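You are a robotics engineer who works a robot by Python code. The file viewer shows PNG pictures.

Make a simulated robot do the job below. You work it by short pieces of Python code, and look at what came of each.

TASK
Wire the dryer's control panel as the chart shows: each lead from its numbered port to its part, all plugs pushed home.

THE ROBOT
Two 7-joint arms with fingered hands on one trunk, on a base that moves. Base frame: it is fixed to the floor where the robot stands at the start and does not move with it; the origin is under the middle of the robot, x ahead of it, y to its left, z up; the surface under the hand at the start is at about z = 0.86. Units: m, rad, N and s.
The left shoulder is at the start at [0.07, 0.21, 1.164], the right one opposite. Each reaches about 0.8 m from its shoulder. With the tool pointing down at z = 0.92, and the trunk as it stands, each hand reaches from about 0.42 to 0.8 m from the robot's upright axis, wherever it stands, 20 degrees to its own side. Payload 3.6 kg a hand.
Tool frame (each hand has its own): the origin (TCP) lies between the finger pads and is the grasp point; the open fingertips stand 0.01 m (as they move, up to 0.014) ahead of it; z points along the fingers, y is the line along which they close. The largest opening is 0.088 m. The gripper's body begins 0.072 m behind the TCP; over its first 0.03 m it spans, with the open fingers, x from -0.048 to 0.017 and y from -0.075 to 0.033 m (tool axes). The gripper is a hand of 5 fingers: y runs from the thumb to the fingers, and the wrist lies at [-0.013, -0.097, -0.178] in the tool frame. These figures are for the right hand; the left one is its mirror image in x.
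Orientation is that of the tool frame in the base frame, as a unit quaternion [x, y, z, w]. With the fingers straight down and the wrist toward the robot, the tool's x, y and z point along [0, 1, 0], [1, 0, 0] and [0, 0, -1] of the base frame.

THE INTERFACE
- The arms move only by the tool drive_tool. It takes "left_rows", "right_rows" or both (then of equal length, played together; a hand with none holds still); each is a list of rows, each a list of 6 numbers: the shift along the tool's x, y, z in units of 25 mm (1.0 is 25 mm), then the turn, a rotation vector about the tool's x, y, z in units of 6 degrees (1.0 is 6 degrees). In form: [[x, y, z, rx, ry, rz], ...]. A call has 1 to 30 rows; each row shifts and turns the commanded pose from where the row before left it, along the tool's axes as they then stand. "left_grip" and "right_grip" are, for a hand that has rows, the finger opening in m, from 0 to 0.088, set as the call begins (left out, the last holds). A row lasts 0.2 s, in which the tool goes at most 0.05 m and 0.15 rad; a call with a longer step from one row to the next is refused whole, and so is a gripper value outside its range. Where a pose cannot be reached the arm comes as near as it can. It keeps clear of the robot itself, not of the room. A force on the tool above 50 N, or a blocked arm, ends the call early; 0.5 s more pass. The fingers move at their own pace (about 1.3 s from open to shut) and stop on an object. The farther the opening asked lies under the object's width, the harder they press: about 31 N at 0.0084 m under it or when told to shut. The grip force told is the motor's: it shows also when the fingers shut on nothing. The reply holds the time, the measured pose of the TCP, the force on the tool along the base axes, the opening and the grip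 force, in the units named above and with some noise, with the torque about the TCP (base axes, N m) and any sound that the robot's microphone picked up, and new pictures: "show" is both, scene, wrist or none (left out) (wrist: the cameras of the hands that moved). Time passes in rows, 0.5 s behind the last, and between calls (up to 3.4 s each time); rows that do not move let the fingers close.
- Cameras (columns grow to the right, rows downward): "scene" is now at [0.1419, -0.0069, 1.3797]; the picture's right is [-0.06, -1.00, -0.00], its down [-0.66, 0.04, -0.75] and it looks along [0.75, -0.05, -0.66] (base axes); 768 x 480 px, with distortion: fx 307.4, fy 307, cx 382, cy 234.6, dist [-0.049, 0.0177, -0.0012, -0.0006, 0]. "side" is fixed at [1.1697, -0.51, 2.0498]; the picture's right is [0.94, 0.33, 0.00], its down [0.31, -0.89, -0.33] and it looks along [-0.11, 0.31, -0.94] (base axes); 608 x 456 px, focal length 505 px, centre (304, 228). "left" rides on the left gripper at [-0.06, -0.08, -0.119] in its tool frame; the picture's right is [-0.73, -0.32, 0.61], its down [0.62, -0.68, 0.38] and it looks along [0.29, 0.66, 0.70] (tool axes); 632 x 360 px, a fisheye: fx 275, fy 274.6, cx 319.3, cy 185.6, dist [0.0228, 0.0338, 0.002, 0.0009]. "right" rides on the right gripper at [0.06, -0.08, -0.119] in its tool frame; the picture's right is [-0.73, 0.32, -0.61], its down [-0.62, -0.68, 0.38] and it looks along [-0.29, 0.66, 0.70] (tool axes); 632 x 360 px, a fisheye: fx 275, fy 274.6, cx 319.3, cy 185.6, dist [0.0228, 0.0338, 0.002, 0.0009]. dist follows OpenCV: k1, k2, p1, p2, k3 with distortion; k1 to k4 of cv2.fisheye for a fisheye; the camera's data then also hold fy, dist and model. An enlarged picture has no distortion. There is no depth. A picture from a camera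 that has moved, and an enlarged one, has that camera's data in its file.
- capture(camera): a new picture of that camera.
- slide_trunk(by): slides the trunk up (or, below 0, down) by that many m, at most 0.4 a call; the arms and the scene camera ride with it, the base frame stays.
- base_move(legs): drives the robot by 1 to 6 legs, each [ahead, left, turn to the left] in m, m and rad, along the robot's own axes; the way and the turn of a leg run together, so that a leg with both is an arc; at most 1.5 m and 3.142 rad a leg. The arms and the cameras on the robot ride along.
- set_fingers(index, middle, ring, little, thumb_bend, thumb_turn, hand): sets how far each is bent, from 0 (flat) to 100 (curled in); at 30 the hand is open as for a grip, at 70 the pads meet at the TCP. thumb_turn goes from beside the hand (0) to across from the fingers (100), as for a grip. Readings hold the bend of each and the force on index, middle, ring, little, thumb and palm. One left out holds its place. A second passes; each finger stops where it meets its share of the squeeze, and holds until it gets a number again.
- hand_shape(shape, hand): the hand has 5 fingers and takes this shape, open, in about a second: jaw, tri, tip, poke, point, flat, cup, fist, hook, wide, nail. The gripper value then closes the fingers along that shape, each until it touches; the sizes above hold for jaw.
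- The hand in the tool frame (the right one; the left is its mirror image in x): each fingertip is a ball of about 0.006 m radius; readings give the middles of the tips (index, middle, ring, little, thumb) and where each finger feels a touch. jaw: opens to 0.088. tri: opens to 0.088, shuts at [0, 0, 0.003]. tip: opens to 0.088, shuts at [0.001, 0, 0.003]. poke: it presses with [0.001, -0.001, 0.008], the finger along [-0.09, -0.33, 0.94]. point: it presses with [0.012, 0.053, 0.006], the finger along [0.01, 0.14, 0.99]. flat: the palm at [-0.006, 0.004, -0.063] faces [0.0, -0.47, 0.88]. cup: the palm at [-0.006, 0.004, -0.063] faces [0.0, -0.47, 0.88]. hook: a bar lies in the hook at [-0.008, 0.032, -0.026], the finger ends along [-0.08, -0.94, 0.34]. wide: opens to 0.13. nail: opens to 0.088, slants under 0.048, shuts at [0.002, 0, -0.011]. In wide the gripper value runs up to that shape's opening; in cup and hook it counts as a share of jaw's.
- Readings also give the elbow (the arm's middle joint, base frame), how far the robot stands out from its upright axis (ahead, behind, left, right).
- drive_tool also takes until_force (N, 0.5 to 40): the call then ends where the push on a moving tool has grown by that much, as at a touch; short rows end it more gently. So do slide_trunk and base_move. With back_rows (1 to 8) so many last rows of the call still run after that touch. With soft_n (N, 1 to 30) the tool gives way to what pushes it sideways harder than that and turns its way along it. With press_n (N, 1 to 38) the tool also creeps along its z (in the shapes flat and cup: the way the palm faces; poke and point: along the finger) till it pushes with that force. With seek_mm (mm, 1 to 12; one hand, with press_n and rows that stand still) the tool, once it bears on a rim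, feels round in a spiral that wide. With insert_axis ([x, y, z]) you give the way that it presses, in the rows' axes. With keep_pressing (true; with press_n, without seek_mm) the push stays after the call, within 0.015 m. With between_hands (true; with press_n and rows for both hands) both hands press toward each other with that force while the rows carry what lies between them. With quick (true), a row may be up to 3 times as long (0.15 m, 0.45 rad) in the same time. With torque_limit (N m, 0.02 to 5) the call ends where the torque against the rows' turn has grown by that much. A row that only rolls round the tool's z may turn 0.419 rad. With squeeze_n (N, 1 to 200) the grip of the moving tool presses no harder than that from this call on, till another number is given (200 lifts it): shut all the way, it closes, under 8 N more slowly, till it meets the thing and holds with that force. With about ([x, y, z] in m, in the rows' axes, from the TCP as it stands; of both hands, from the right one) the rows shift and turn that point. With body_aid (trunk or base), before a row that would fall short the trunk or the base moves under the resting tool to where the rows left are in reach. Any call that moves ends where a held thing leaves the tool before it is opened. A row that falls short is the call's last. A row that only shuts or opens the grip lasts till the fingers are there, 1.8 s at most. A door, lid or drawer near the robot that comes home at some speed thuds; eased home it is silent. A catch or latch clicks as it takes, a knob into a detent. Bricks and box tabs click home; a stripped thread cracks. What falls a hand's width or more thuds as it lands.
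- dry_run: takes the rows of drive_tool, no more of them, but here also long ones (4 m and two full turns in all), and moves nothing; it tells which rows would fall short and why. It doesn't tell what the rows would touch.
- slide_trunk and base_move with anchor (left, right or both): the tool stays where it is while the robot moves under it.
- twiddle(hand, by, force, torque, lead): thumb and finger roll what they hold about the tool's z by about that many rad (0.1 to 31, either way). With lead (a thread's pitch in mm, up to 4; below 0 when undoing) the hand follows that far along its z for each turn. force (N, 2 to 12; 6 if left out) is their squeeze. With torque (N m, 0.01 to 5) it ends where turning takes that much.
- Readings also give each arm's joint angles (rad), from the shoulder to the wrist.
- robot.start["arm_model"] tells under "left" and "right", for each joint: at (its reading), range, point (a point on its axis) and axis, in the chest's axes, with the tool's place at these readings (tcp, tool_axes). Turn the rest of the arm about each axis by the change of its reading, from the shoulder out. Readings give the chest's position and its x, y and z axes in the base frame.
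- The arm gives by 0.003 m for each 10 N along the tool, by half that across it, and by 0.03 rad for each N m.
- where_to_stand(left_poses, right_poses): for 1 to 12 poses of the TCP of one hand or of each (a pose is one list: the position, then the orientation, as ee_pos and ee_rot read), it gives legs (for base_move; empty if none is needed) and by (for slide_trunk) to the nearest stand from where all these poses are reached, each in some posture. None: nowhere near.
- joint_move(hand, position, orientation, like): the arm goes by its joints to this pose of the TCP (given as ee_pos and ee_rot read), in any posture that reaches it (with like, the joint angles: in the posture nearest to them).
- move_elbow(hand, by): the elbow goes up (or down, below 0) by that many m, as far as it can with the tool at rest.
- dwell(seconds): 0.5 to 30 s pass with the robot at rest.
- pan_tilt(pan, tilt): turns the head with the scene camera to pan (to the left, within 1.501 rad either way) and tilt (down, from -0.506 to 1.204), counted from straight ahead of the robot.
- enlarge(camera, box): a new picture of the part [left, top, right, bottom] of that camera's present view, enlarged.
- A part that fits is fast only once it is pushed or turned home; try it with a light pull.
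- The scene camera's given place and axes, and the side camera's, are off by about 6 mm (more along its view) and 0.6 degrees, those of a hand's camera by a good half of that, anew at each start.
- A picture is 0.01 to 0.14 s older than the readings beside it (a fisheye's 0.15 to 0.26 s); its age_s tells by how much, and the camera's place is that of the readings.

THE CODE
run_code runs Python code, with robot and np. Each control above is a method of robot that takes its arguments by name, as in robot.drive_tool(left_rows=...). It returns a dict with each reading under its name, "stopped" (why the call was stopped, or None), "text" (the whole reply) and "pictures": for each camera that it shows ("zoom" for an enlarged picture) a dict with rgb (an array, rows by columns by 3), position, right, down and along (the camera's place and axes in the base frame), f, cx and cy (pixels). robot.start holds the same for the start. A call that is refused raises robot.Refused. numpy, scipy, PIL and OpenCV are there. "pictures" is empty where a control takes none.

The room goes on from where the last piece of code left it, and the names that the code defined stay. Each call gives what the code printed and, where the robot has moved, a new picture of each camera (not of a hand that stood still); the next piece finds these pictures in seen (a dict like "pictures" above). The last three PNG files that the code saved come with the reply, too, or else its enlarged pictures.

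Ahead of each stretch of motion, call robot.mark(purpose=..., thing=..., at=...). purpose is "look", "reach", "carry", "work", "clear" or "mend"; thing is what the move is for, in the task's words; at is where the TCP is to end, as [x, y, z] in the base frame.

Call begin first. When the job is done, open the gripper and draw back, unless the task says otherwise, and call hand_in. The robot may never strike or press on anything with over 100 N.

Request:
begin()

```text
The code runs in /workdir/runs/start0.
clock: 0.0
left_ee_pos: [0.5652, 0.0617, 1.0844]
left_ee_rot: [0.707, 0.707, 0.0, -0.001]
left_wrist_force: [-0.3, -1.0, -0.3]
left_wrist_torque: [0.0, 0.01, 0.01]
left_opening: 0.0878
left_grip_force: 0.0
left_shape: jaw
left_bend: [30.0, 30.0, 30.0, 30.0, 30.0, 97.0]
left_finger forces: [0.0, 0.0, 0.0, 0.1, 0.0, 0.0]
left_fingertips: [[-0.0047, 0.0488, 0.001], [0.0089, 0.0503, 0.003], [0.0235, 0.0511, 0.0001], [0.0367, 0.0482, -0.0159], [0.0005, -0.0502, 0.0009]]
left_joint angles: [1.847, 0.522, -1.607, 1.742, 1.211, -1.412, 1.255]
left_elbow: [0.3359, 0.3377, 1.239]
right_ee_pos: [0.429, -0.3489, 1.0933]
right_ee_rot: [0.706, 0.708, 0.0, -0.001]
right_wrist_force: [0.2, 0.5, -0.5]
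right_wrist_torque: [-0.02, -0.01, 0.02]
right_opening: 0.0878
right_grip_force: 0.0
right_shape: jaw
right_bend: [30.0, 30.0, 30.0, 30.0, 30.0, 97.0]
right_finger forces: [0.1, 0.0, 0.1, 0.0, 0.1, 0.0]
right_fingertips: [[0.005, 0.0488, 0.0012], [-0.0088, 0.0495, 0.0027], [-0.0231, 0.0503, -0.0003], [-0.0366, 0.0472, -0.016], [-0.0004, -0.0502, 0.001]]
right_joint angles: [0.272, 1.92, -0.068, 2.22, 1.569, -1.012, 0.703]
right_elbow: [0.0706, -0.4985, 1.2711]
trunk travel left (down, up): [-0.7, 0.24]
robot x, y, heading: [0.0025, 0.0016, -0.001]
stands out: [0.629, 0.267, 0.398, 0.576]
chest position: [0.0025, -0.0002, 1.1652]
chest axes: [[1.0, 0.0, -0.0024], [0.0, 1.0, 0.001], [0.0024, -0.001, 1.0]]
head pan, tilt: [-0.063, 0.714]
at 0 s; pictures: scene, right, left, side
```

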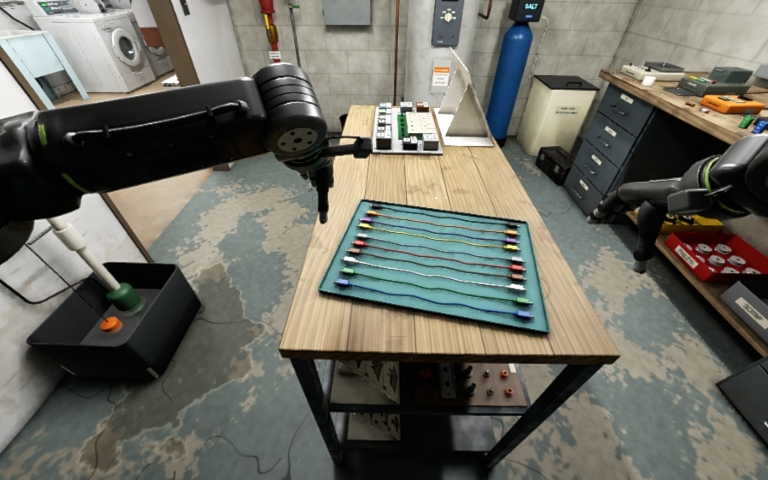

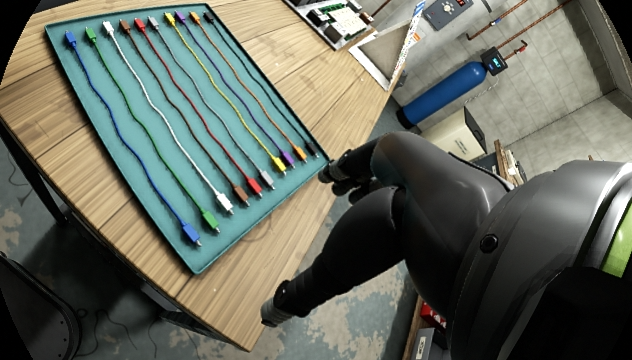

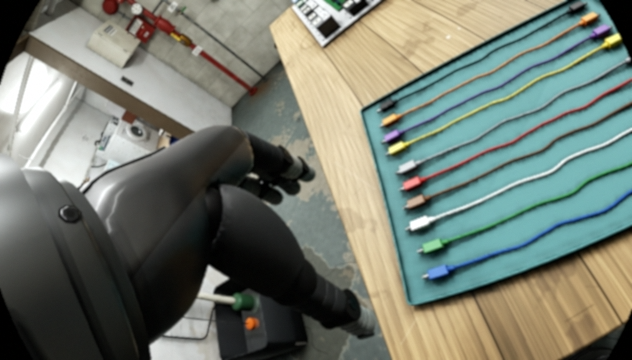

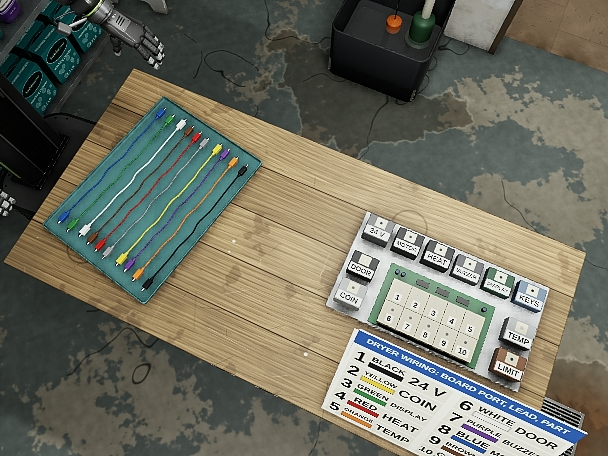

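```python
import numpy as np
from PIL import Image
print(robot.start.keys())
for k,v in robot.start['pictures'].items():
    print(k,{a:(b if a!='rgb' else b.shape) for a,b in v.items()})
r=robot.enlarge(camera='side',box=[310,320,608,456])
Image.fromarray(r['pictures']['zoom']['rgb']).save('a.png')
r=robot.enlarge(camera='side',box=[320,200,560,400])
Image.fromarray(r['pictures']['zoom']['rgb']).save('b.png')
r=robot.enlarge(camera='side',box=[30,85,280,315])
Image.fromarray(r['pictures']['zoom']['rgb']).save('c.png')
print(r['text'])
print({a:(b if a!='rgb' else b.shape) for a,b in r['pictures']['zoom'].items()})
print(robot.start['arm_model'])
```

```text
dict_keys(['stopped', 'text', 'clock', 'left_ee_pos', 'left_ee_rot', 'left_wrist_force', 'left_wrist_torque', 'left_opening', 'left_grip_force', 'left_shape', 'left_bend', 'left_finger forces', 'left_fingertips', 'left_joint angles', 'left_elbow', 'right_ee_pos', 'right_ee_rot', 'right_wrist_force', 'right_wrist_torque', 'right_opening', 'right_grip_force', 'right_shape', 'right_bend', 'right_finger forces', 'right_fingertips', 'right_joint angles', 'right_elbow', 'trunk travel left (down, up)', 'robot x, y, heading', 'stands out', 'chest position', 'chest axes', 'head pan, tilt', 'pictures', 'arm_model'])
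scene {'position': array([ 0.1419, -0.0069,  1.3797]), 'right': array([-6.230e-02, -9.981e-01, -8.000e-04]), 'down': array([-0.6552,  0.0415, -0.7543]), 'along': array([ 0.7529, -0.0464, -0.6565]), 'f': 307.4, 'cx': 382.0, 'cy': 234.6, 'fy': 307.0, 'dist': array([-0.049 ,  0.0177, -0.0012, -0.0006,  0.    ]), 'model': 'radial', 'age_s': 0.029, 'rgb': (480, 768, 3)}
right {'position': array([ 0.3472, -0.2896,  1.2126]), 'right': array([ 0.3249, -0.7263,  0.6058]), 'down': array([-0.6814, -0.624 , -0.3825]), 'along': array([ 0.6558, -0.2886, -0.6976]), 'f': 275.0, 'cx': 319.3, 'cy': 185.6, 'fy': 274.6, 'dist': array([0.0228, 0.0338, 0.002 , 0.0009]), 'model': 'fisheye', 'age_s': 0.187, 'rgb': (360, 632, 3)}
left {'position': array([0.4845, 0.002 , 1.2023]), 'right': array([-0.3238, -0.7258, -0.6069]), 'down': array([-0.683 ,  0.6232, -0.3809]), 'along': array([ 0.6547,  0.2911, -0.6976]), 'f': 275.0, 'cx': 319.3, 'cy': 185.6, 'fy': 274.6, 'dist': array([0.0228, 0.0338, 0.002 , 0.0009]), 'model': 'fisheye', 'age_s': 0.181, 'rgb': (360, 632, 3)}
side {'position': array([ 1.1697, -0.51  ,  2.0498]), 'right': array([0.9443, 0.3292, 0.    ]), 'down': array([ 0.3107, -0.8913, -0.3303]), 'along': array([-0.1087,  0.3119, -0.9439]), 'f': 504.9, 'cx': 304.0, 'cy': 228.0, 'age_s': 0.089, 'rgb': (456, 608, 3)}
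1.98 times; it has an f, cx and cy of its own
{'position': array([ 1.1697, -0.51  ,  2.0498]), 'right': array([0.9443, 0.3292, 0.    ]), 'down': array([ 0.3107, -0.8913, -0.3303]), 'along': array([-0.1087,  0.3119, -0.9439]), 'f': 1001.0, 'cx': 599.4, 'cy': 283.5, 'age_s': 0.089, 'rgb': (456, 608, 3)}
{'left': {'at': [1.84586, 0.52255, -1.60675, 1.74271, 1.21161, -1.41267, 1.25489], 'range': [[-1.15192, 2.96706], [-0.40143, 2.56563], [-2.56563, 2.56563], [0.03491, 2.51327], [-2.86234, 2.86234], [-1.41372, 1.41372], [-3.00197, 3.00197]], 'point': [[0.0672, 0.1435, 0.0002], [0.0672, 0.2114, 0.0001], [0.1439, 0.2574, 0.0219], [0.3372, 0.3394, 0.0757], [0.3952, 0.262, 0.0887], [0.4624, 0.0761, 0.1008], [0.4957, 0.0761, 0.057]], 'axis': [[0.0, -1.0, 0.001], [-0.2738, 0.001, 0.9618], [-0.8334, -0.4993, -0.2368], [0.2564, 0.0301, -0.9661], [-0.3398, 0.9385, -0.0609], [-0.757, -0.3113, -0.5745], [-0.6047, 0.0006, 0.7965]], 'slides': [False, False, False, False, False, False, False], 'tcp': [0.56, 0.0634, -0.0767], 'tool_axes': [[-0.0002, 1.0, -0.001], [1.0, 0.0002, 0.0036], [0.0036, -0.001, -1.0]]}, 'right': {'at': [0.2721, 1.91986, -0.06737, 2.21988, 1.5687, -1.01142, 0.70407], 'range': [[-1.15192, 2.96706], [-0.40143, 2.56563], [-2.56563, 2.56563], [0.03491, 2.51327], [-2.86234, 2.86234], [-1.41372, 1.41372], [-3.00197, 3.00197]], 'point': [[0.0672, -0.1412, 0.0004], [0.0672, -0.2091, 0.0005], [0.0587, -0.2956, 0.0309], [0.0672, -0.498, 0.1079], [0.1601, -0.4689, 0.1162], [0.3254, -0.3601, 0.1098], [0.3586, -0.3601, 0.0659]], 'axis': [[0.0, -1.0, 0.001], [-0.9626, -0.0003, -0.2711], [-0.0927, -0.9394, 0.3302], [-0.1893, 0.3422, 0.9204], [0.8348, 0.5496, -0.0326], [0.5165, -0.7614, 0.3917], [0.6044, 0.0002, -0.7967]], 'slides': [False, False, False, False, False, False, False],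 'tcp': [0.4228, -0.3475, -0.0678], 'tool_axes': [[-0.0011, 1.0, -0.0006], [1.0, 0.0011, 0.0033], [0.0033, -0.0006, -1.0]]}}
at 0 s; pictures: a.png, b.png, c.png
```

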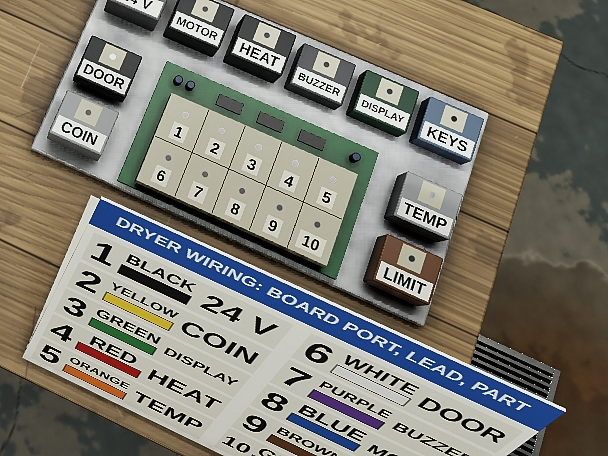

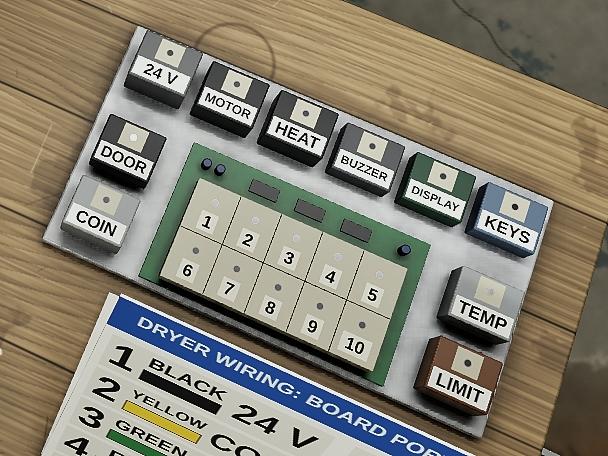

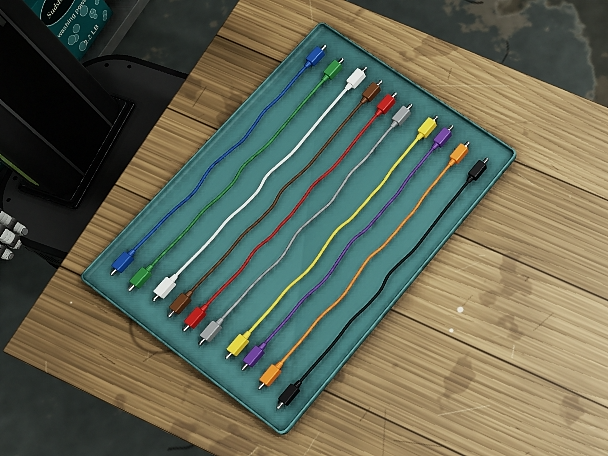

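```python
def Z(cam,box,name):
    r=robot.enlarge(camera=cam,box=box)
    p=r['pictures']['zoom']
    Image.fromarray(p['rgb']).save(name)
    return p
z1=Z('side',[400,376,520,456],'a.png')
z2=Z('scene',[350,30,510,170],'b.png')
z3=Z('side',[40,190,140,280],'c.png')
```

```text
at 0 s; pictures: a.png, b.png, c.png
```

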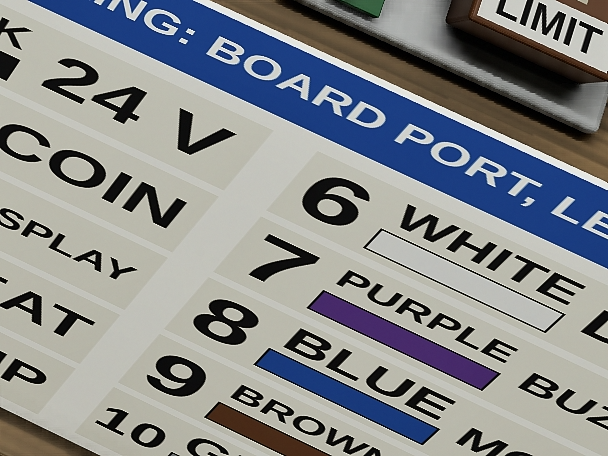

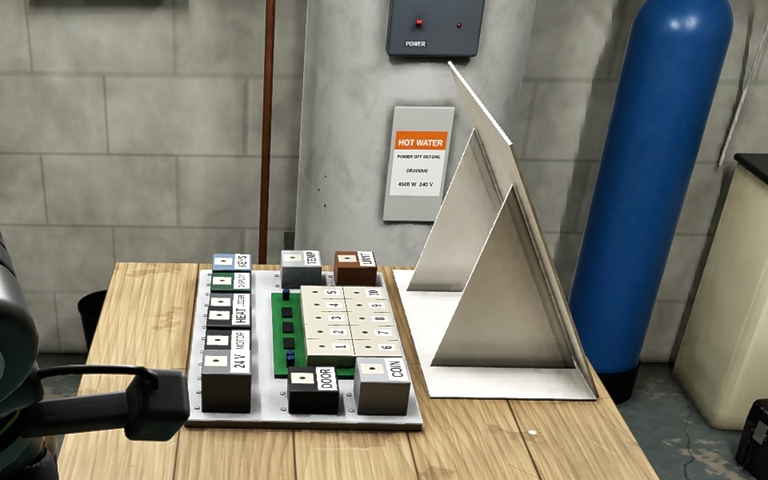

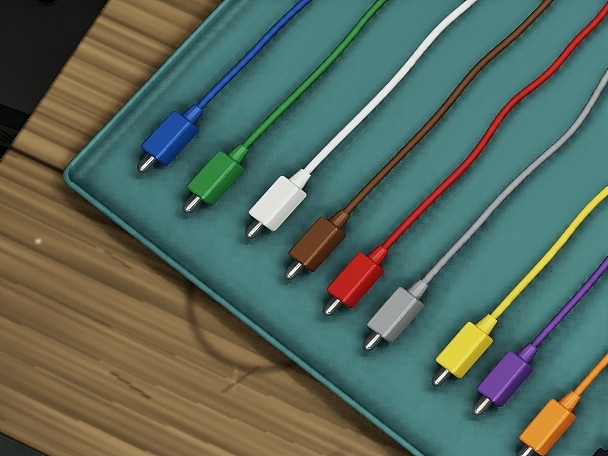

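```python
z1=Z('right',[370,0,450,90],'a.png')
z2=Z('side',[470,380,608,456],'b.png')
z3=Z('scene',[300,170,570,350],'c.png')
```

```text
at 0 s; pictures: a.png, b.png, c.png
```

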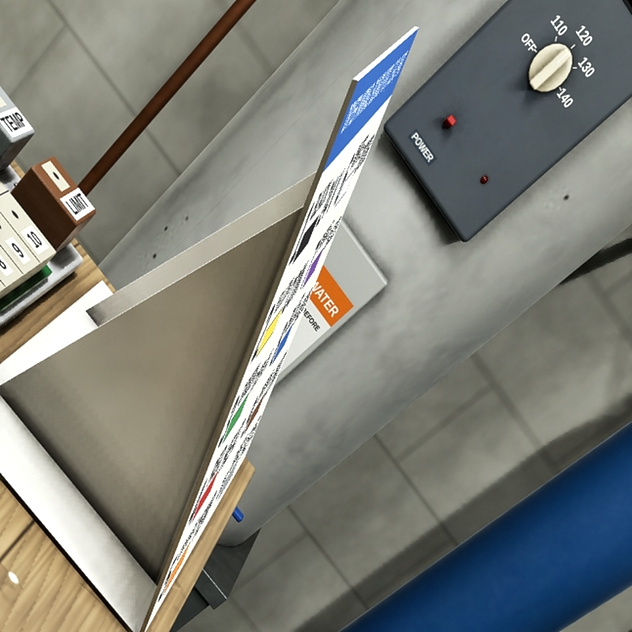

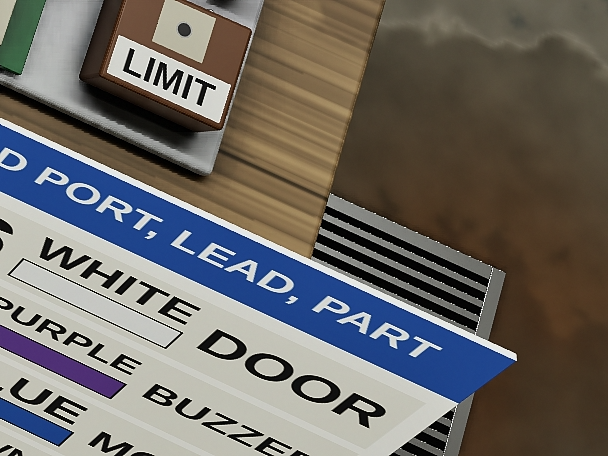

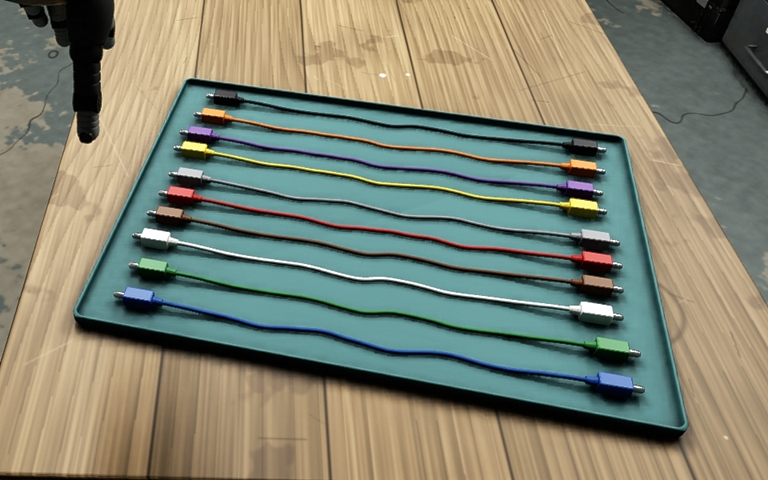

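```python
import cv2
from scipy.spatial.transform import Rotation as Rot
np.set_printoptions(precision=4,suppress=True,linewidth=150)
def ray(p,uv):
    uv=np.array(uv,float).reshape(-1,2)
    K=np.array([[p['f'],0,p['cx']],[0,p.get('fy',p['f']),p['cy']],[0,0,1.]])
    m=p.get('model')
    if m=='fisheye':
        n=cv2.fisheye.undistortPoints(uv.reshape(-1,1,2),K,np.array(p['dist'],float)).reshape(-1,2)
    elif m=='radial':
        n=cv2.undistortPointsIter(uv.reshape(-1,1,2),K,np.array(p['dist'],float),None,None,(3,100,1e-9)).reshape(-1,2)
    else:
        n=(uv-[K[0,2],K[1,2]])/[K[0,0],K[1,1]]
    d=n[:,:1]*np.array(p['right'])+n[:,1:]*np.array(p['down'])+np.array(p['along'])
    return d/np.linalg.norm(d,axis=1,keepdims=True)
def onz(p,uv,z):
    d=ray(p,uv); o=np.array(p['position'])
    return (o+d*((z-o[2])/d[:,2:3])).squeeze()
def proj(p,X):
    X=np.array(X,float).reshape(-1,3)-np.array(p['position'])
    c=X@np.array([p['right'],p['down'],p['along']]).T
    K=np.array([[p['f'],0,p['cx']],[0,p.get('fy',p['f']),p['cy']],[0,0,1.]])
    m=p.get('model')
    if m=='fisheye':
        return cv2.fisheye.projectPoints(c.reshape(-1,1,3),np.zeros(3),np.zeros(3),K,np.array(p['dist'],float))[0].squeeze()
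    if m=='radial':
        return cv2.projectPoints(c.reshape(-1,1,3),np.zeros(3),np.zeros(3),K,np.array(p['dist'],float))[0].squeeze()
    return (c[:,:2]/c[:,2:]*[K[0,0],K[1,1]]+[K[0,2],K[1,2]]).squeeze()
def tri(*obs):
    A=np.zeros((3,3));b=np.zeros(3)
    for p,uv in obs:
        d=ray(p,uv)[0];M=np.eye(3)-np.outer(d,d);A+=M;b+=M@np.array(p['position'])
    X=np.linalg.solve(A,b)
    res=[np.linalg.norm(np.cross(X-np.array(p['position']),ray(p,uv)[0])) for p,uv in obs]
    return X,np.round(res,4)
P0=robot.start['pictures']
S=P0['side'];C=P0['scene']
print('table side',onz(S,[[134,69],[585,251],[3,278]],0.86))
print('table scene',onz(C,[[279,349],[620,356],[351,105]],0.86))
print(tri((S,[134,69]),(C,[279,349])),tri((S,[585,251]),(C,[351,105])),tri((S,[3,278]),(C,[620,356])))
print('tray',onz(S,[[164,97],[263,162],[146,304],[42,226]],0.87))
print('panel',onz(S,[[366,211],[549,289],[519,391],[326,305]],0.87))
zc=Z('scene',[350,30,510,170],'b.png')
print('chart top',tri((S,[587,433]),(zc,[449,62])),tri((S,[356,328]),(zc,[511,144])))
print('chart base',onz(zc,[[598,398],[428,396],[394,270]],0.862))
zs=Z('side',[320,200,560,400],'a.png')
print('24V',tri((zs,[170,53]),(zc,[217,361])),'door',tri((zs,[133,137]),(zc,[302,378])),'coin',tri((zs,[105,198]),(zc,[369,368])))
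print('1',tri((zs,[215,202]),(zc,[318,346])),'6',tri((zs,[195,250]),(zc,[364,347])))
print('limit',tri((zs,[468,363]),(zc,[347,258])),'keys',tri((zs,[515,207]),(zc,[226,261])))
```

```text
table side [[ 0.4267  0.1724  0.86  ]
 [ 1.7045  0.0539  0.86  ]
 [ 0.3889 -0.4766  0.86  ]]
table scene [[ 0.4328  0.163   0.86  ]
 [ 0.3763 -0.4519  0.86  ]
 [ 1.7483  0.0508  0.86  ]]
(array([0.4308, 0.1647, 0.8662]), array([0.0037, 0.0037])) (array([1.6978, 0.0479, 0.8757]), array([0.0013, 0.0013])) (array([ 0.3819, -0.4723,  0.8426]), array([0.0054, 0.0054]))
tray [[ 0.5495  0.1112  0.87  ]
 [ 0.8737  0.0161  0.87  ]
 [ 0.7453 -0.4213  0.87  ]
 [ 0.4188 -0.329   0.87  ]]
panel [[ 1.1656 -0.0264  0.87  ]
 [ 1.6339 -0.0735  0.87  ]
 [ 1.6119 -0.3254  0.87  ]
 [ 1.1458 -0.2842  0.87  ]]
chart top (array([ 1.6351, -0.3943,  1.1334]), array([0.0014, 0.0014])) (array([ 1.2153, -0.3559,  1.1338]), array([0.0005, 0.0005]))
chart base [[ 1.2315 -0.5139  0.862 ]
 [ 1.2494 -0.3182  0.862 ]
 [ 1.6765 -0.3603  0.862 ]]
24V (array([ 1.2087, -0.0689,  0.9283]), array([0.0007, 0.0007])) door (array([ 1.1994, -0.1617,  0.9103]), array([0.0001, 0.0001])) coin (array([ 1.1914, -0.2339,  0.9227]), array([0.001, 0.001]))
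1 (array([ 1.2985, -0.1953,  0.904 ]), array([0.0023, 0.0023])) 6 (array([ 1.2929, -0.2488,  0.9037]), array([0.0024, 0.0024]))
limit (array([ 1.5681, -0.2704,  0.9153]), array([0.0018, 0.0018])) keys (array([ 1.5833, -0.1047,  0.9103]), array([0.0004, 0.0004]))
at 0 s; pictures: b.png, a.png
```

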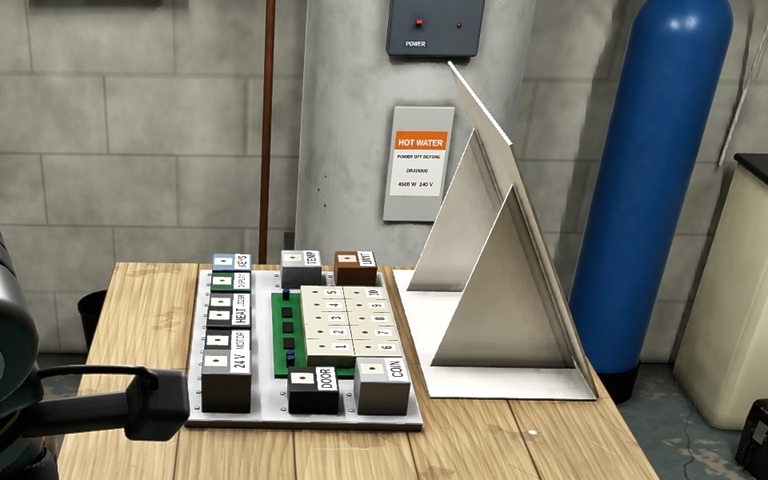

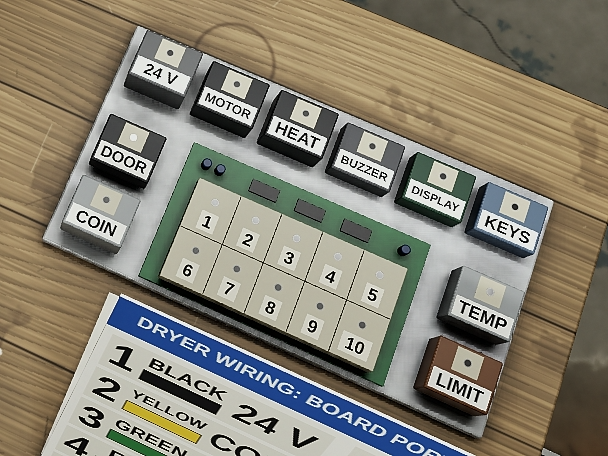

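```python
import time
z1=Z('right',[170,170,270,260],'a.png')
z2=Z('scene',[480,260,560,330],'b.png')
z3=Z('side',[340,210,440,310],'c.png')
for z in (z1,z2,z3): print({a:(b if a!='rgb' else b.shape) for a,b in z.items()})
```

```text
{'position': array([ 0.3472, -0.2896,  1.2126]), 'right': array([ 0.3249, -0.7263,  0.6058]), 'down': array([-0.6814, -0.624 , -0.3825]), 'along': array([ 0.6558, -0.2886, -0.6976]), 'f': 1470.5, 'cx': 898.6, 'cy': 137.8, 'age_s': 0.187, 'rgb': (632, 632, 3)}
{'position': array([ 0.1419, -0.0069,  1.3797]), 'right': array([-0.0623, -0.9981, -0.0008]), 'down': array([-0.6552,  0.0415, -0.7543]), 'along': array([ 0.7529, -0.0464, -0.6565]), 'f': 2047.8, 'cx': -549.8, 'cy': -170.6, 'age_s': 0.029, 'rgb': (480, 768, 3)}
{'position': array([ 1.1697, -0.51  ,  2.0498]), 'right': array([0.9443, 0.3292, 0.    ]), 'down': array([ 0.3107, -0.8913, -0.3303]), 'along': array([-0.1087,  0.3119, -0.9439]), 'f': 2302.3, 'cx': -88.2, 'cy': 82.1, 'age_s': 0.089, 'rgb': (456, 608, 3)}
at 0 s; pictures: a.png, b.png, c.png
```

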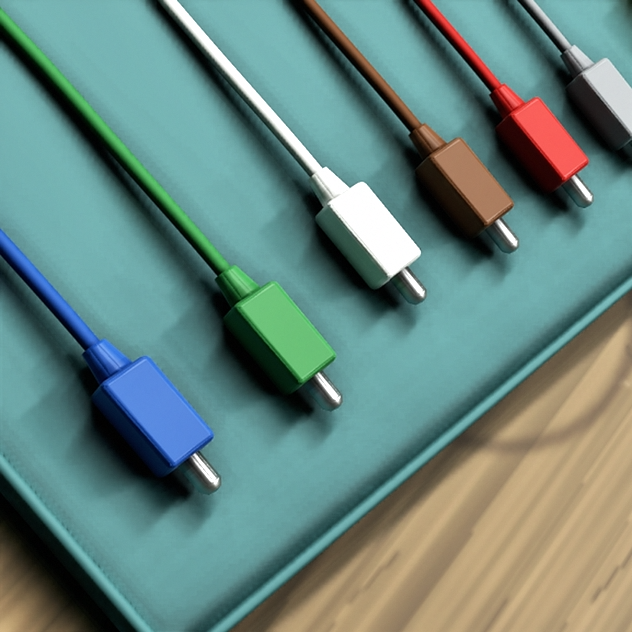

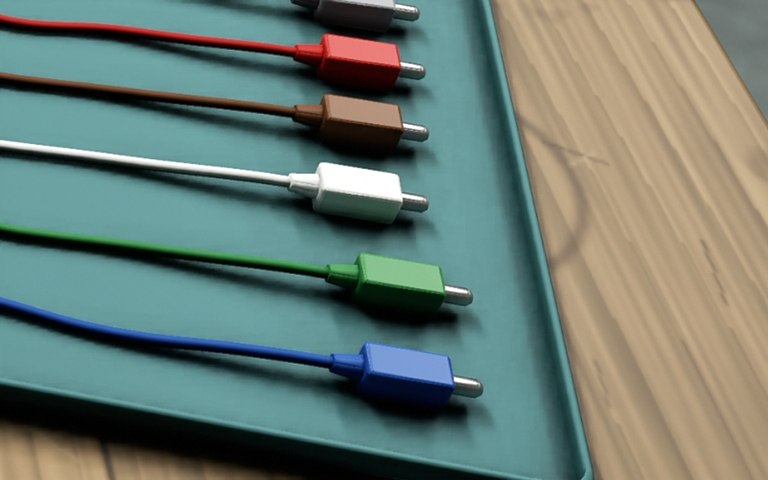

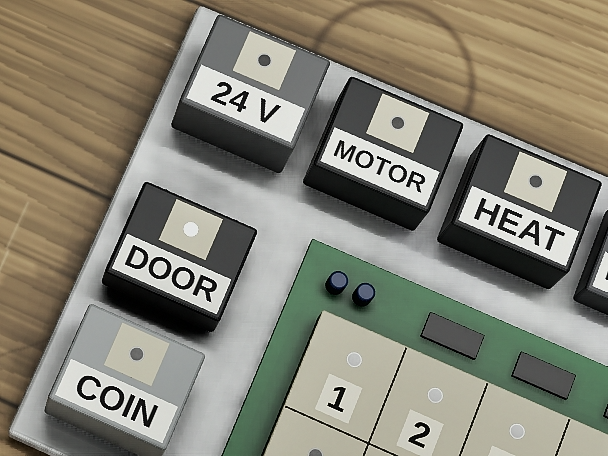

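```python
zt=0.876
c=onz(z1,[[103,383],[146,356],[214,437],[172,466]],zt);print(c,[np.linalg.norm(c[i]-c[(i+1)%4]) for i in range(4)])
c2=onz(z2,[[365,344],[450,354],[453,385],[366,374]],zt);print(c2,[np.linalg.norm(c2[i]-c2[(i+1)%4]) for i in range(4)])
print(onz(z1,[[92,357],[190,455],[217,487]],zt-0.0065))
print(onz(z2,[[333,363],[455,386],[483,388]],zt-0.0065))
print('hole',np.linalg.norm(onz(z3,[346,359],0.904)-onz(z3,[362,359],0.904)),np.linalg.norm(onz(z3,[258,60],0.928)-onz(z3,[271,60],0.928)))
print('plate',np.linalg.norm(onz(z3,[252,31],0.928)-onz(z3,[296,50],0.928)))
print(tri((z1,[146,356]),(z2,[365,344])),tri((z1,[214,437]),(z2,[450,354])))
AM=robot.start['arm_model']
def fk(side,q):
    m=AM[side]
    R=np.eye(3);t=np.zeros(3);pts=[];axs=[]
    for i in range(7):
        a=np.array(m['axis'][i],float);a/=np.linalg.norm(a);p=np.array(m['point'][i],float)
        pts.append(R@p+t);axs.append(R@a)
        Ri=Rot.from_rotvec(a*(q[i]-m['at'][i])).as_matrix()
        t=R@(p-Ri@p)+t;R=R@Ri
    return R@np.array(m['tcp'])+t,R@np.array(m['tool_axes']).T,np.array(pts),np.array(axs)
for s in('left','right'):
    print(fk(s,robot.start[s+'_joint angles'])[:2]); print(fk(s,np.zeros(7)))
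import os;print(os.cpu_count())
```

```text
[[ 0.4604 -0.2895  0.876 ]
 [ 0.47   -0.2926  0.876 ]
 [ 0.4637 -0.3142  0.876 ]
 [ 0.4539 -0.3111  0.876 ]] [np.float64(0.0100782309630754), np.float64(0.022565729208507825), np.float64(0.01024817285965023), np.float64(0.02251232936731236)]
[[ 0.4754 -0.2936  0.876 ]
 [ 0.4705 -0.3168  0.876 ]
 [ 0.4603 -0.3132  0.876 ]
 [ 0.4655 -0.2899  0.876 ]] [np.float64(0.023682564144473627), np.float64(0.010831165756551818), np.float64(0.023878640145834906), np.float64(0.010643292549817059)]
[[ 0.4659 -0.2843  0.8695]
 [ 0.4599 -0.313   0.8695]
 [ 0.4574 -0.3217  0.8695]]
[[ 0.4739 -0.2854  0.8695]
 [ 0.4641 -0.3176  0.8695]
 [ 0.4629 -0.3254  0.8695]]
hole 0.008095681462151727 0.006733617807448433
plate 0.024669048005588456
(array([ 0.4703, -0.2917,  0.8805]), array([0.002, 0.002])) (array([ 0.463 , -0.3126,  0.884 ]), array([0.0023, 0.0023]))
(array([ 0.5603,  0.0632, -0.0761]), array([[-0.0002,  1.    ,  0.0054],
       [ 1.    ,  0.0002, -0.0012],
       [-0.0012,  0.0054, -1.    ]]))
(array([ 0.0395,  0.1979, -0.7983]), array([[-0.0002,  0.8   , -0.5999],
       [ 1.    , -0.0006, -0.0011],
       [-0.0013, -0.5999, -0.8   ]]), array([[ 0.0672,  0.1435,  0.0002],
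       [ 0.0672,  0.2114,  0.0001],
       [ 0.0674,  0.2113, -0.0919],
       [ 0.0971,  0.2111, -0.3066],
       [ 0.0681,  0.211 , -0.3998],
       [ 0.0687,  0.2107, -0.5979],
       [ 0.0688,  0.2107, -0.6529]]), array([[ 0.    , -1.    ,  0.001 ],
       [ 1.    ,  0.    ,  0.0023],
       [-0.0023,  0.001 ,  1.    ],
       [ 0.0001, -1.    ,  0.0011],
       [-0.0023,  0.0011,  1.    ],
       [ 0.    , -1.    ,  0.0012],
       [-0.0023,  0.0012,  1.    ]]))
(array([ 0.4226, -0.3476, -0.0681]), array([[-0.0016,  1.    ,  0.002 ],
       [ 1.    ,  0.0016, -0.0014],
       [-0.0014,  0.002 , -1.    ]]))
(array([ 0.0394, -0.1973, -0.7981]), array([[-0.0002,  0.8001, -0.5999],
       [ 1.    , -0.0005, -0.001 ],
       [-0.0011, -0.5999, -0.8001]]), array([[ 0.0672, -0.1412,  0.0004],
       [ 0.0672, -0.2091,  0.0005],
       [ 0.0675, -0.2092, -0.0916],
       [ 0.097 , -0.2094, -0.3063],
       [ 0.0682, -0.2095, -0.3996],
       [ 0.0687, -0.2098, -0.5976],
       [ 0.0688, -0.2098, -0.6527]]), array([[ 0.    , -1.    ,  0.001 ],
       [-1.    , -0.    , -0.0024],
       [ 0.0024, -0.001 , -1.    ],
       [ 0.0001, -1.    ,  0.001 ],
       [ 0.0024, -0.0011, -1.    ],
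       [ 0.0002, -1.    ,  0.0011],
       [ 0.0023, -0.0011, -1.    ]]))
2
at 0 s; pictures: none, as the robot has not moved
```

```python
ST=dict(robot.start)
LOG=[]
def upd(r):
    global ST
    for k,v in r.items():
        if k not in('pictures',): ST[k]=v
    LOG.append({k:v for k,v in r.items() if k!='pictures'})
    return r
def pose(s):
    return np.array(ST[s+'_ee_pos'],float),Rot.from_quat(ST[s+'_ee_rot']).as_matrix()
def rv(R): return Rot.from_matrix(R).as_rotvec()
def ex(v): return Rot.from_rotvec(np.array(v,float)).as_matrix()
def torows(P):
    rows=[]
    for (p0,R0),(p1,R1) in zip(P[:-1],P[1:]):
        rows.append([float(x) for x in np.r_[R0.T@(p1-p0)/0.025,rv(R0.T@R1)/np.radians(6)]])
    return rows
def dense(W,blend=0.35,N=60):
    # polyline of poses with rounded corners (quadratic blends)
    def mix(a,b,t): return (a[0]+(b[0]-a[0])*t,a[1]@ex(rv(a[1].T@b[1])*t))
    out=[W[0]];cur=W[0]
    for i in range(1,len(W)):
        if i<len(W)-1:
            a=mix(W[i],W[i-1],blend);b=mix(W[i],W[i+1],blend)
            out+=[mix(cur,a,t) for t in np.linspace(0,1,N)[1:]]
            out+=[mix(mix(a,W[i],t),mix(W[i],b,t),t) for t in np.linspace(0,1,N)[1:]]
            cur=b
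        else: out+=[mix(cur,W[i],t) for t in np.linspace(0,1,N)[1:]]
    return out
def arclen(D,v,w):
    return np.r_[0,np.cumsum([max(np.linalg.norm(b[0]-a[0])/v,np.linalg.norm(rv(a[1].T@b[1]))/w,1e-9) for a,b in zip(D[:-1],D[1:])])]
def prof(n,ra=2.5):
    t=np.arange(n)+0.5
    w=np.minimum(1,np.minimum(t,n-t)/ra)
    return np.r_[0,np.cumsum(w)]/w.sum()
def path(W,v=0.04,w=0.135,n=None,blend=0.35):
    D=dense(W,blend);s=arclen(D,v,w)
    if n is None:
        n=1
        while np.diff(prof(n)).max()*s[-1]>1: n+=1
    P=[]
    for u in prof(n)*s[-1]:
        i=min(max(np.searchsorted(s,u)-1,0),len(D)-2);t=np.clip((u-s[i])/(s[i+1]-s[i]),0,1)
        a,b=D[i],D[i+1];P.append((a[0]+(b[0]-a[0])*t,a[1]@ex(rv(a[1].T@b[1])*t)))
    return P
def plan(left=None,right=None,v=0.04,w=0.135,blend=0.35):
    W={s:[pose(s)]+[(np.array(p,float),R) for p,R in x] for s,x in(('left',left),('right',right)) if x is not None}
    n=max(len(path(x,v,w,blend=blend))-1 for x in W.values())
    return {s+'_rows':torows(path(x,v,w,n,blend)) for s,x in W.items()}
def brief(r=None,sides=('left','right')):
    if r is not None and r.get('stopped'): print('STOPPED',r['stopped'])
    for s in sides:
        print(s,'pos',np.array(ST[s+'_ee_pos']),'F',ST[s+'_wrist_force'],'open',ST[s+'_opening'],'grip',ST[s+'_grip_force'],'ff',ST[s+'_finger forces'],'q',ST[s+'_joint angles'])
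    print('t',ST['clock'],'base',ST['robot x, y, heading'],'chest',ST['chest position'])
def go(left=None,right=None,v=0.04,w=0.135,blend=0.35,**kw):
    rows=plan(left,right,v,w,blend)
    n=len(list(rows.values())[0])
    for i in range(0,n,30):
        r=upd(robot.drive_tool(**{k:x[i:i+30] for k,x in rows.items()},**kw))
        if r['stopped']: print('STOPPED',r['stopped']);break
    return r
pr,Rr=pose('right')
tgt=np.array([0.53,-0.56,1.16])
rows=plan(right=[(tgt,Rr)]);print(len(rows['right_rows']));print(robot.dry_run(**rows)['text'])
robot.mark(purpose='look',thing='chart',at=tgt.tolist())
r=upd(robot.hand_shape(shape='tip',hand='right'))
r=go(right=[(tgt,Rr)],right_grip=0.03)
print(r['text'])
p=robot.capture(camera='right')['pictures']['right']
u=proj(p,[[1.6351,-0.3943,1.1334],[1.2153,-0.3559,1.1338],[1.2315,-0.5139,0.862],[1.65,-0.55,0.862]]);print(u)
```

```text
9
every row is in reach
right fingertips at the last pose, as now bent (base frame): [[0.576, -0.555, 1.159], [0.577, -0.569, 1.158], [0.577, -0.583, 1.161], [0.575, -0.596, 1.177], [0.477, -0.56, 1.16]]
clock: 4.0
left_ee_pos: [0.5654, 0.0616, 1.0848]
left_ee_rot: [0.707, 0.707, 0.0, -0.001]
left_wrist_force: [0.6, 0.0, 0.3]
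left_wrist_torque: [0.01, 0.01, 0.01]
left_opening: 0.0878
left_grip_force: 0.1
left_shape: jaw
left_bend: [30.0, 30.0, 30.0, 30.0, 30.0, 97.0]
left_finger forces: [0.1, 0.1, 0.1, 0.0, 0.0, 0.0]
left_fingertips: [[-0.0047, 0.0488, 0.001], [0.0089, 0.0503, 0.003], [0.0235, 0.0511, 0.0001], [0.0367, 0.0482, -0.0159], [0.0005, -0.0502, 0.0009]]
left_joint angles: [1.847, 0.524, -1.606, 1.742, 1.213, -1.414, 1.253]
left_elbow: [0.3417, 0.3373, 1.2422]
right_ee_pos: [0.5272, -0.5597, 1.1585]
right_ee_rot: [0.706, 0.708, 0.0, -0.001]
right_wrist_force: [0.3, 0.0, 0.2]
right_wrist_torque: [0.03, -0.04, 0.01]
right_opening: 0.0297
right_grip_force: 0.1
right_shape: tip
right_bend: [56.0, 93.0, 95.0, 96.0, 57.0, 100.0]
right_finger forces: [0.0, 0.0, 0.0, 0.1, 0.0, 0.1]
right_fingertips: [[0.0001, 0.0207, 0.0032], [-0.0066, -0.0031, -0.0398], [-0.0213, -0.0063, -0.0474], [-0.0313, -0.0066, -0.0529], [-0.0004, -0.0226, 0.0026]]
right_joint angles: [-0.431, 2.037, 0.421, 1.112, 2.135, -1.08, -0.267]
right_elbow: [0.1564, -0.4789, 1.2877]
right joints allow a turn about the tool's z of: [1.571, -0.524]
trunk travel left (down, up): [-0.7, 0.24]
robot x, y, heading: [0.0025, 0.0016, -0.001]
stands out: [0.629, 0.267, 0.398, 0.618]
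chest position: [0.0029, -0.0006, 1.1652]
chest axes: [[1.0, 0.0, -0.0027], [0.0, 1.0, 0.0014], [0.0027, -0.0014, 1.0]]
head pan, tilt: [-0.063, 0.714]
[[376.8565 -28.6264]
 [341.5526 -34.7121]
 [323.135   68.0045]
 [359.127   41.6353]]
at 4 s; pictures: scene, right, side
```

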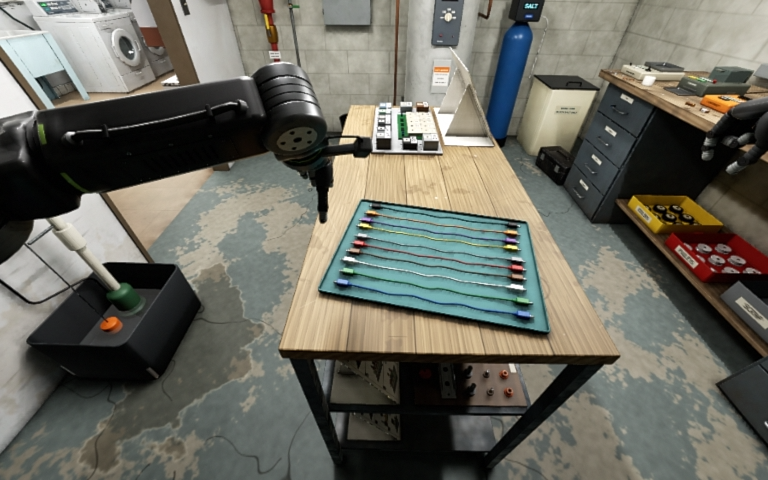

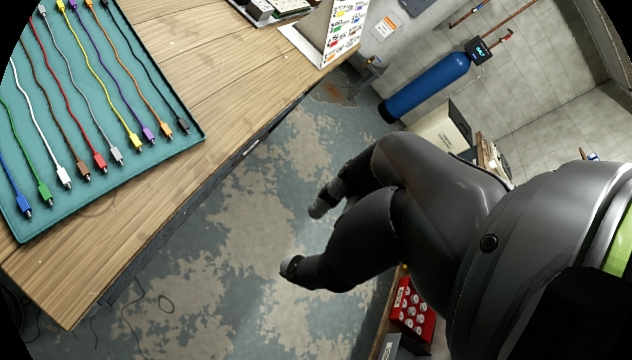

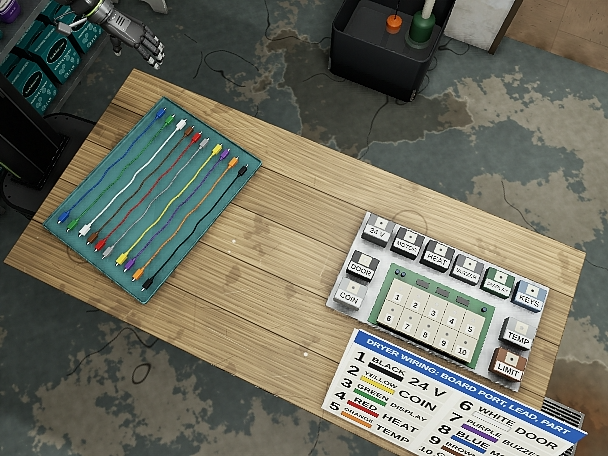

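```python
z=Z('right',[315,0,385,70],'a.png')
TL=np.array([1.2153,-0.3559,1.1338]);TR=np.array([1.6351,-0.3943,1.1334]);BL=np.array([1.2,-0.512,0.862])
uu,vv=np.meshgrid(np.linspace(-0.1,1.15,1000),np.linspace(0,1.1,700))
X=TL+uu[...,None]*(TR-TL)+vv[...,None]*(BL-TL)
m=proj(z,X.reshape(-1,3)).reshape(700,1000,2).astype(np.float32)
Image.fromarray(cv2.remap(z['rgb'],m[...,0],m[...,1],cv2.INTER_CUBIC)).save('b.png')
z2=Z('scene',[668,80,768,190],'c.png')
```

```text
at 4 s; pictures: a.png, b.png, c.png
```

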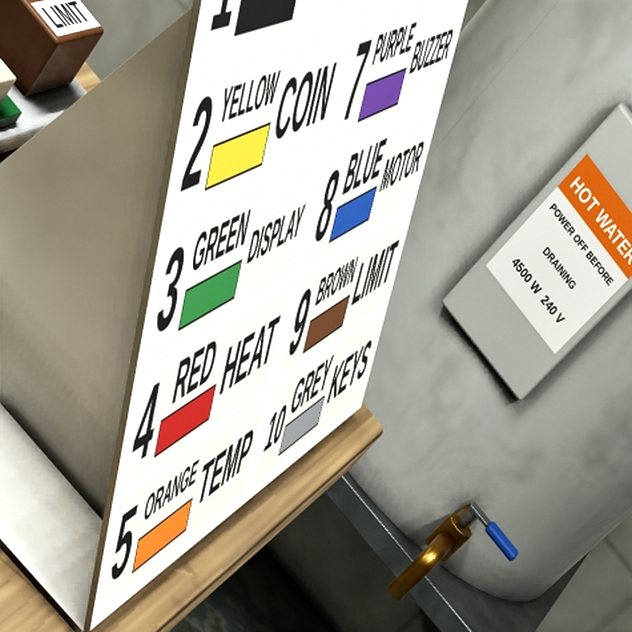

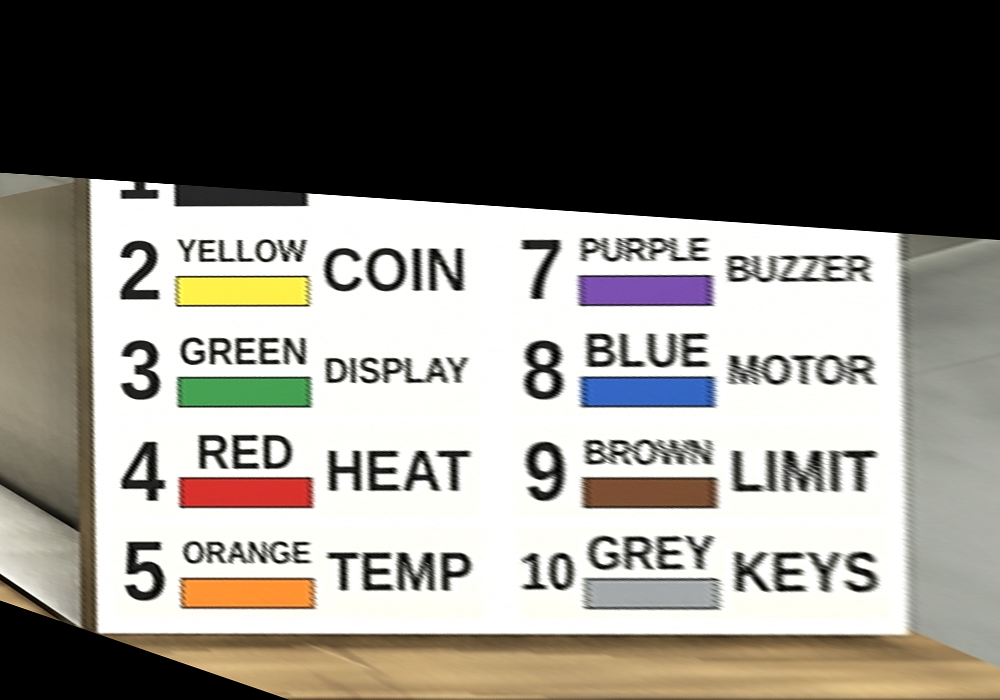

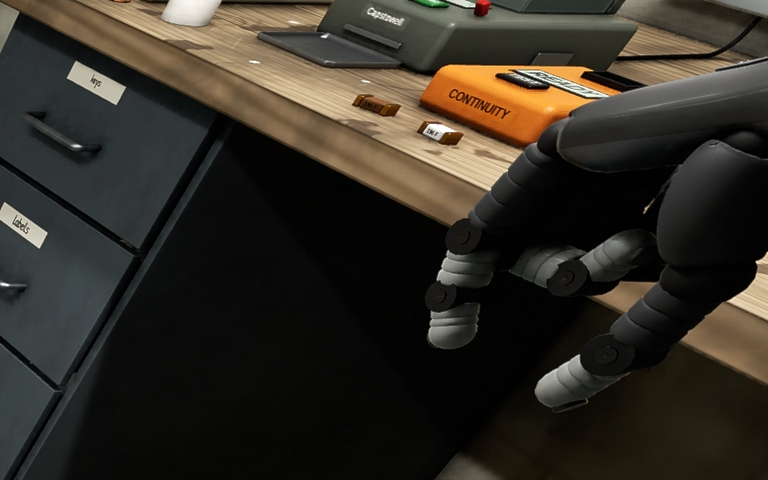

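```python
CH={1:('black','24V'),2:('yellow','COIN'),3:('green','DISPLAY'),4:('red','HEAT'),5:('orange','TEMP'),6:('white','DOOR'),7:('purple','BUZZER'),8:('blue','MOTOR'),9:('brown','LIMIT'),10:('grey','KEYS')}
from PIL import ImageDraw
def draw(p,name,pts=(),lines=(),col=(255,0,0),r=3,ret=False):
    im=Image.fromarray(p['rgb'].copy());d=ImageDraw.Draw(im)
    for X in pts:
        u=proj(p,X);d.ellipse([u[0]-r,u[1]-r,u[0]+r,u[1]+r],outline=col)
    for a,b in lines:
        d.line([tuple(proj(p,a)),tuple(proj(p,b))],fill=col)
    if name: im.save(name)
    return im
def T2B(s,x):
    p,R=pose(s);return np.array(x,float)@R.T+p
def B2T(s,X):
    p,R=pose(s);return (np.array(X,float)-p)@R
zr=Z('right',[260,110,460,310],'a.png')
draw(zr,'a.png',T2B('right',ST['right_fingertips']))
draw(z2,'b.png',T2B('right',ST['right_fingertips']))
zl=Z('side',[60,0,180,80],'c.png')
print(proj(z2,T2B('right',ST['right_fingertips'])))
```

```text
[[456.7908 347.9206]
 [632.118  262.2809]
 [702.3448 242.8994]
 [746.1451 226.096 ]
 [571.8699 404.844 ]]
at 4 s; pictures: a.png, b.png, c.png
```

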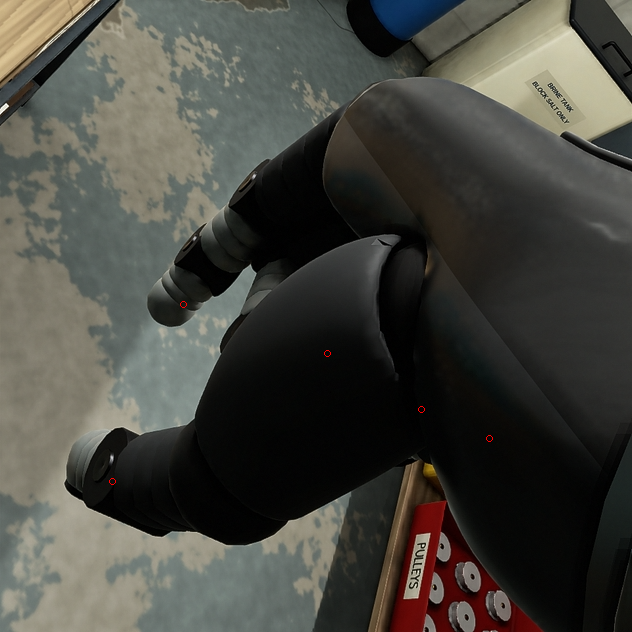

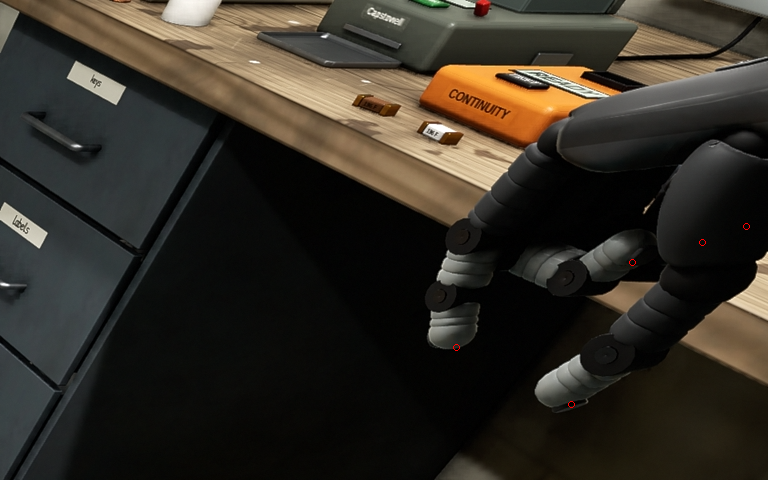

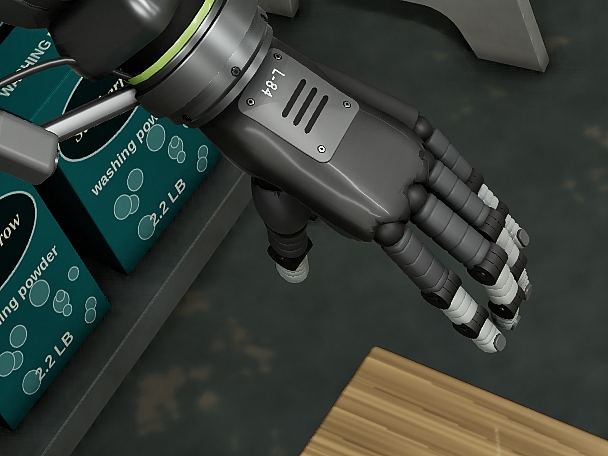

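```python
print('tub top',tri((S,[331,30]),(C,[177,264])),tri((S,[331,30]),(C,[158,349])),tri((S,[416,64]),(C,[177,264])))
for z in (0.25,0.3):
    print(z,onz(S,[[331,30],[416,64],[440,0]],z),onz(C,[[177,264],[158,349],[26,341],[100,262]],z))
print('tub base',onz(S,[[329,71],[410,103]],0),onz(C,[[201,305],[155,381]],0))
print('wall',onz(S,[[440,33],[490,55],[520,0],[608,40]],0),onz(C,[[155,262],[0,440],[213,170],[340,130]],0))
print('base',onz(S,[[97,130],[60,113],[70,220]],0.25))
za=Z('side',[300,0,608,200],'a.png')
zb=Z('scene',[290,110,390,190],'b.png')
zc=Z('side',[0,0,200,260],'c.png')
print(proj(zb,seen['left']['position'] if 'left' in seen else P0['left']['position']))
```

```text
tub top (array([0.8652, 0.6308, 0.6642]), array([0.0111, 0.0111])) (array([0.7879, 0.8729, 0.3071]), array([0.0541, 0.0541])) (array([1.1688, 0.8768, 0.3475]), array([0.0113, 0.0113]))
0.25 [[0.7718 0.9907 0.25  ]
 [1.1694 0.9409 0.25  ]
 [1.1818 1.3086 0.25  ]] [[1.273  0.9767 0.25  ]
 [0.7973 0.8485 0.25  ]
 [0.8624 1.4096 0.25  ]
 [1.3103 1.3933 0.25  ]]
0.3 [[0.7828 0.949  0.3   ]
 [1.1694 0.9006 0.3   ]
 [1.1815 1.2581 0.3   ]] [[1.2229 0.9332 0.3   ]
 [0.7683 0.8107 0.3   ]
 [0.8305 1.3469 0.3   ]
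 [1.2586 1.3314 0.3   ]]
tub base [[0.7833 0.9651 0.    ]
 [1.1997 0.9205 0.    ]] [[1.1978 0.9229 0.    ]
 [0.784  0.9768 0.    ]]
wall [[1.2341 1.3602 0.    ]
 [1.4972 1.3124 0.    ]
 [1.5694 1.6958 0.    ]
 [2.0291 1.5924 0.    ]] [[1.549  1.3447 0.    ]
 [0.5891 1.4644 0.    ]
 [2.7241 1.3886 0.    ]
 [3.5581 0.2579 0.    ]]
base [[ 0.032   0.2059  0.25  ]
 [-0.1476  0.2272  0.25  ]
 [ 0.1127 -0.1774  0.25  ]]
[487.1746 303.4558]
at 4 s; pictures: a.png, b.png, c.png
```

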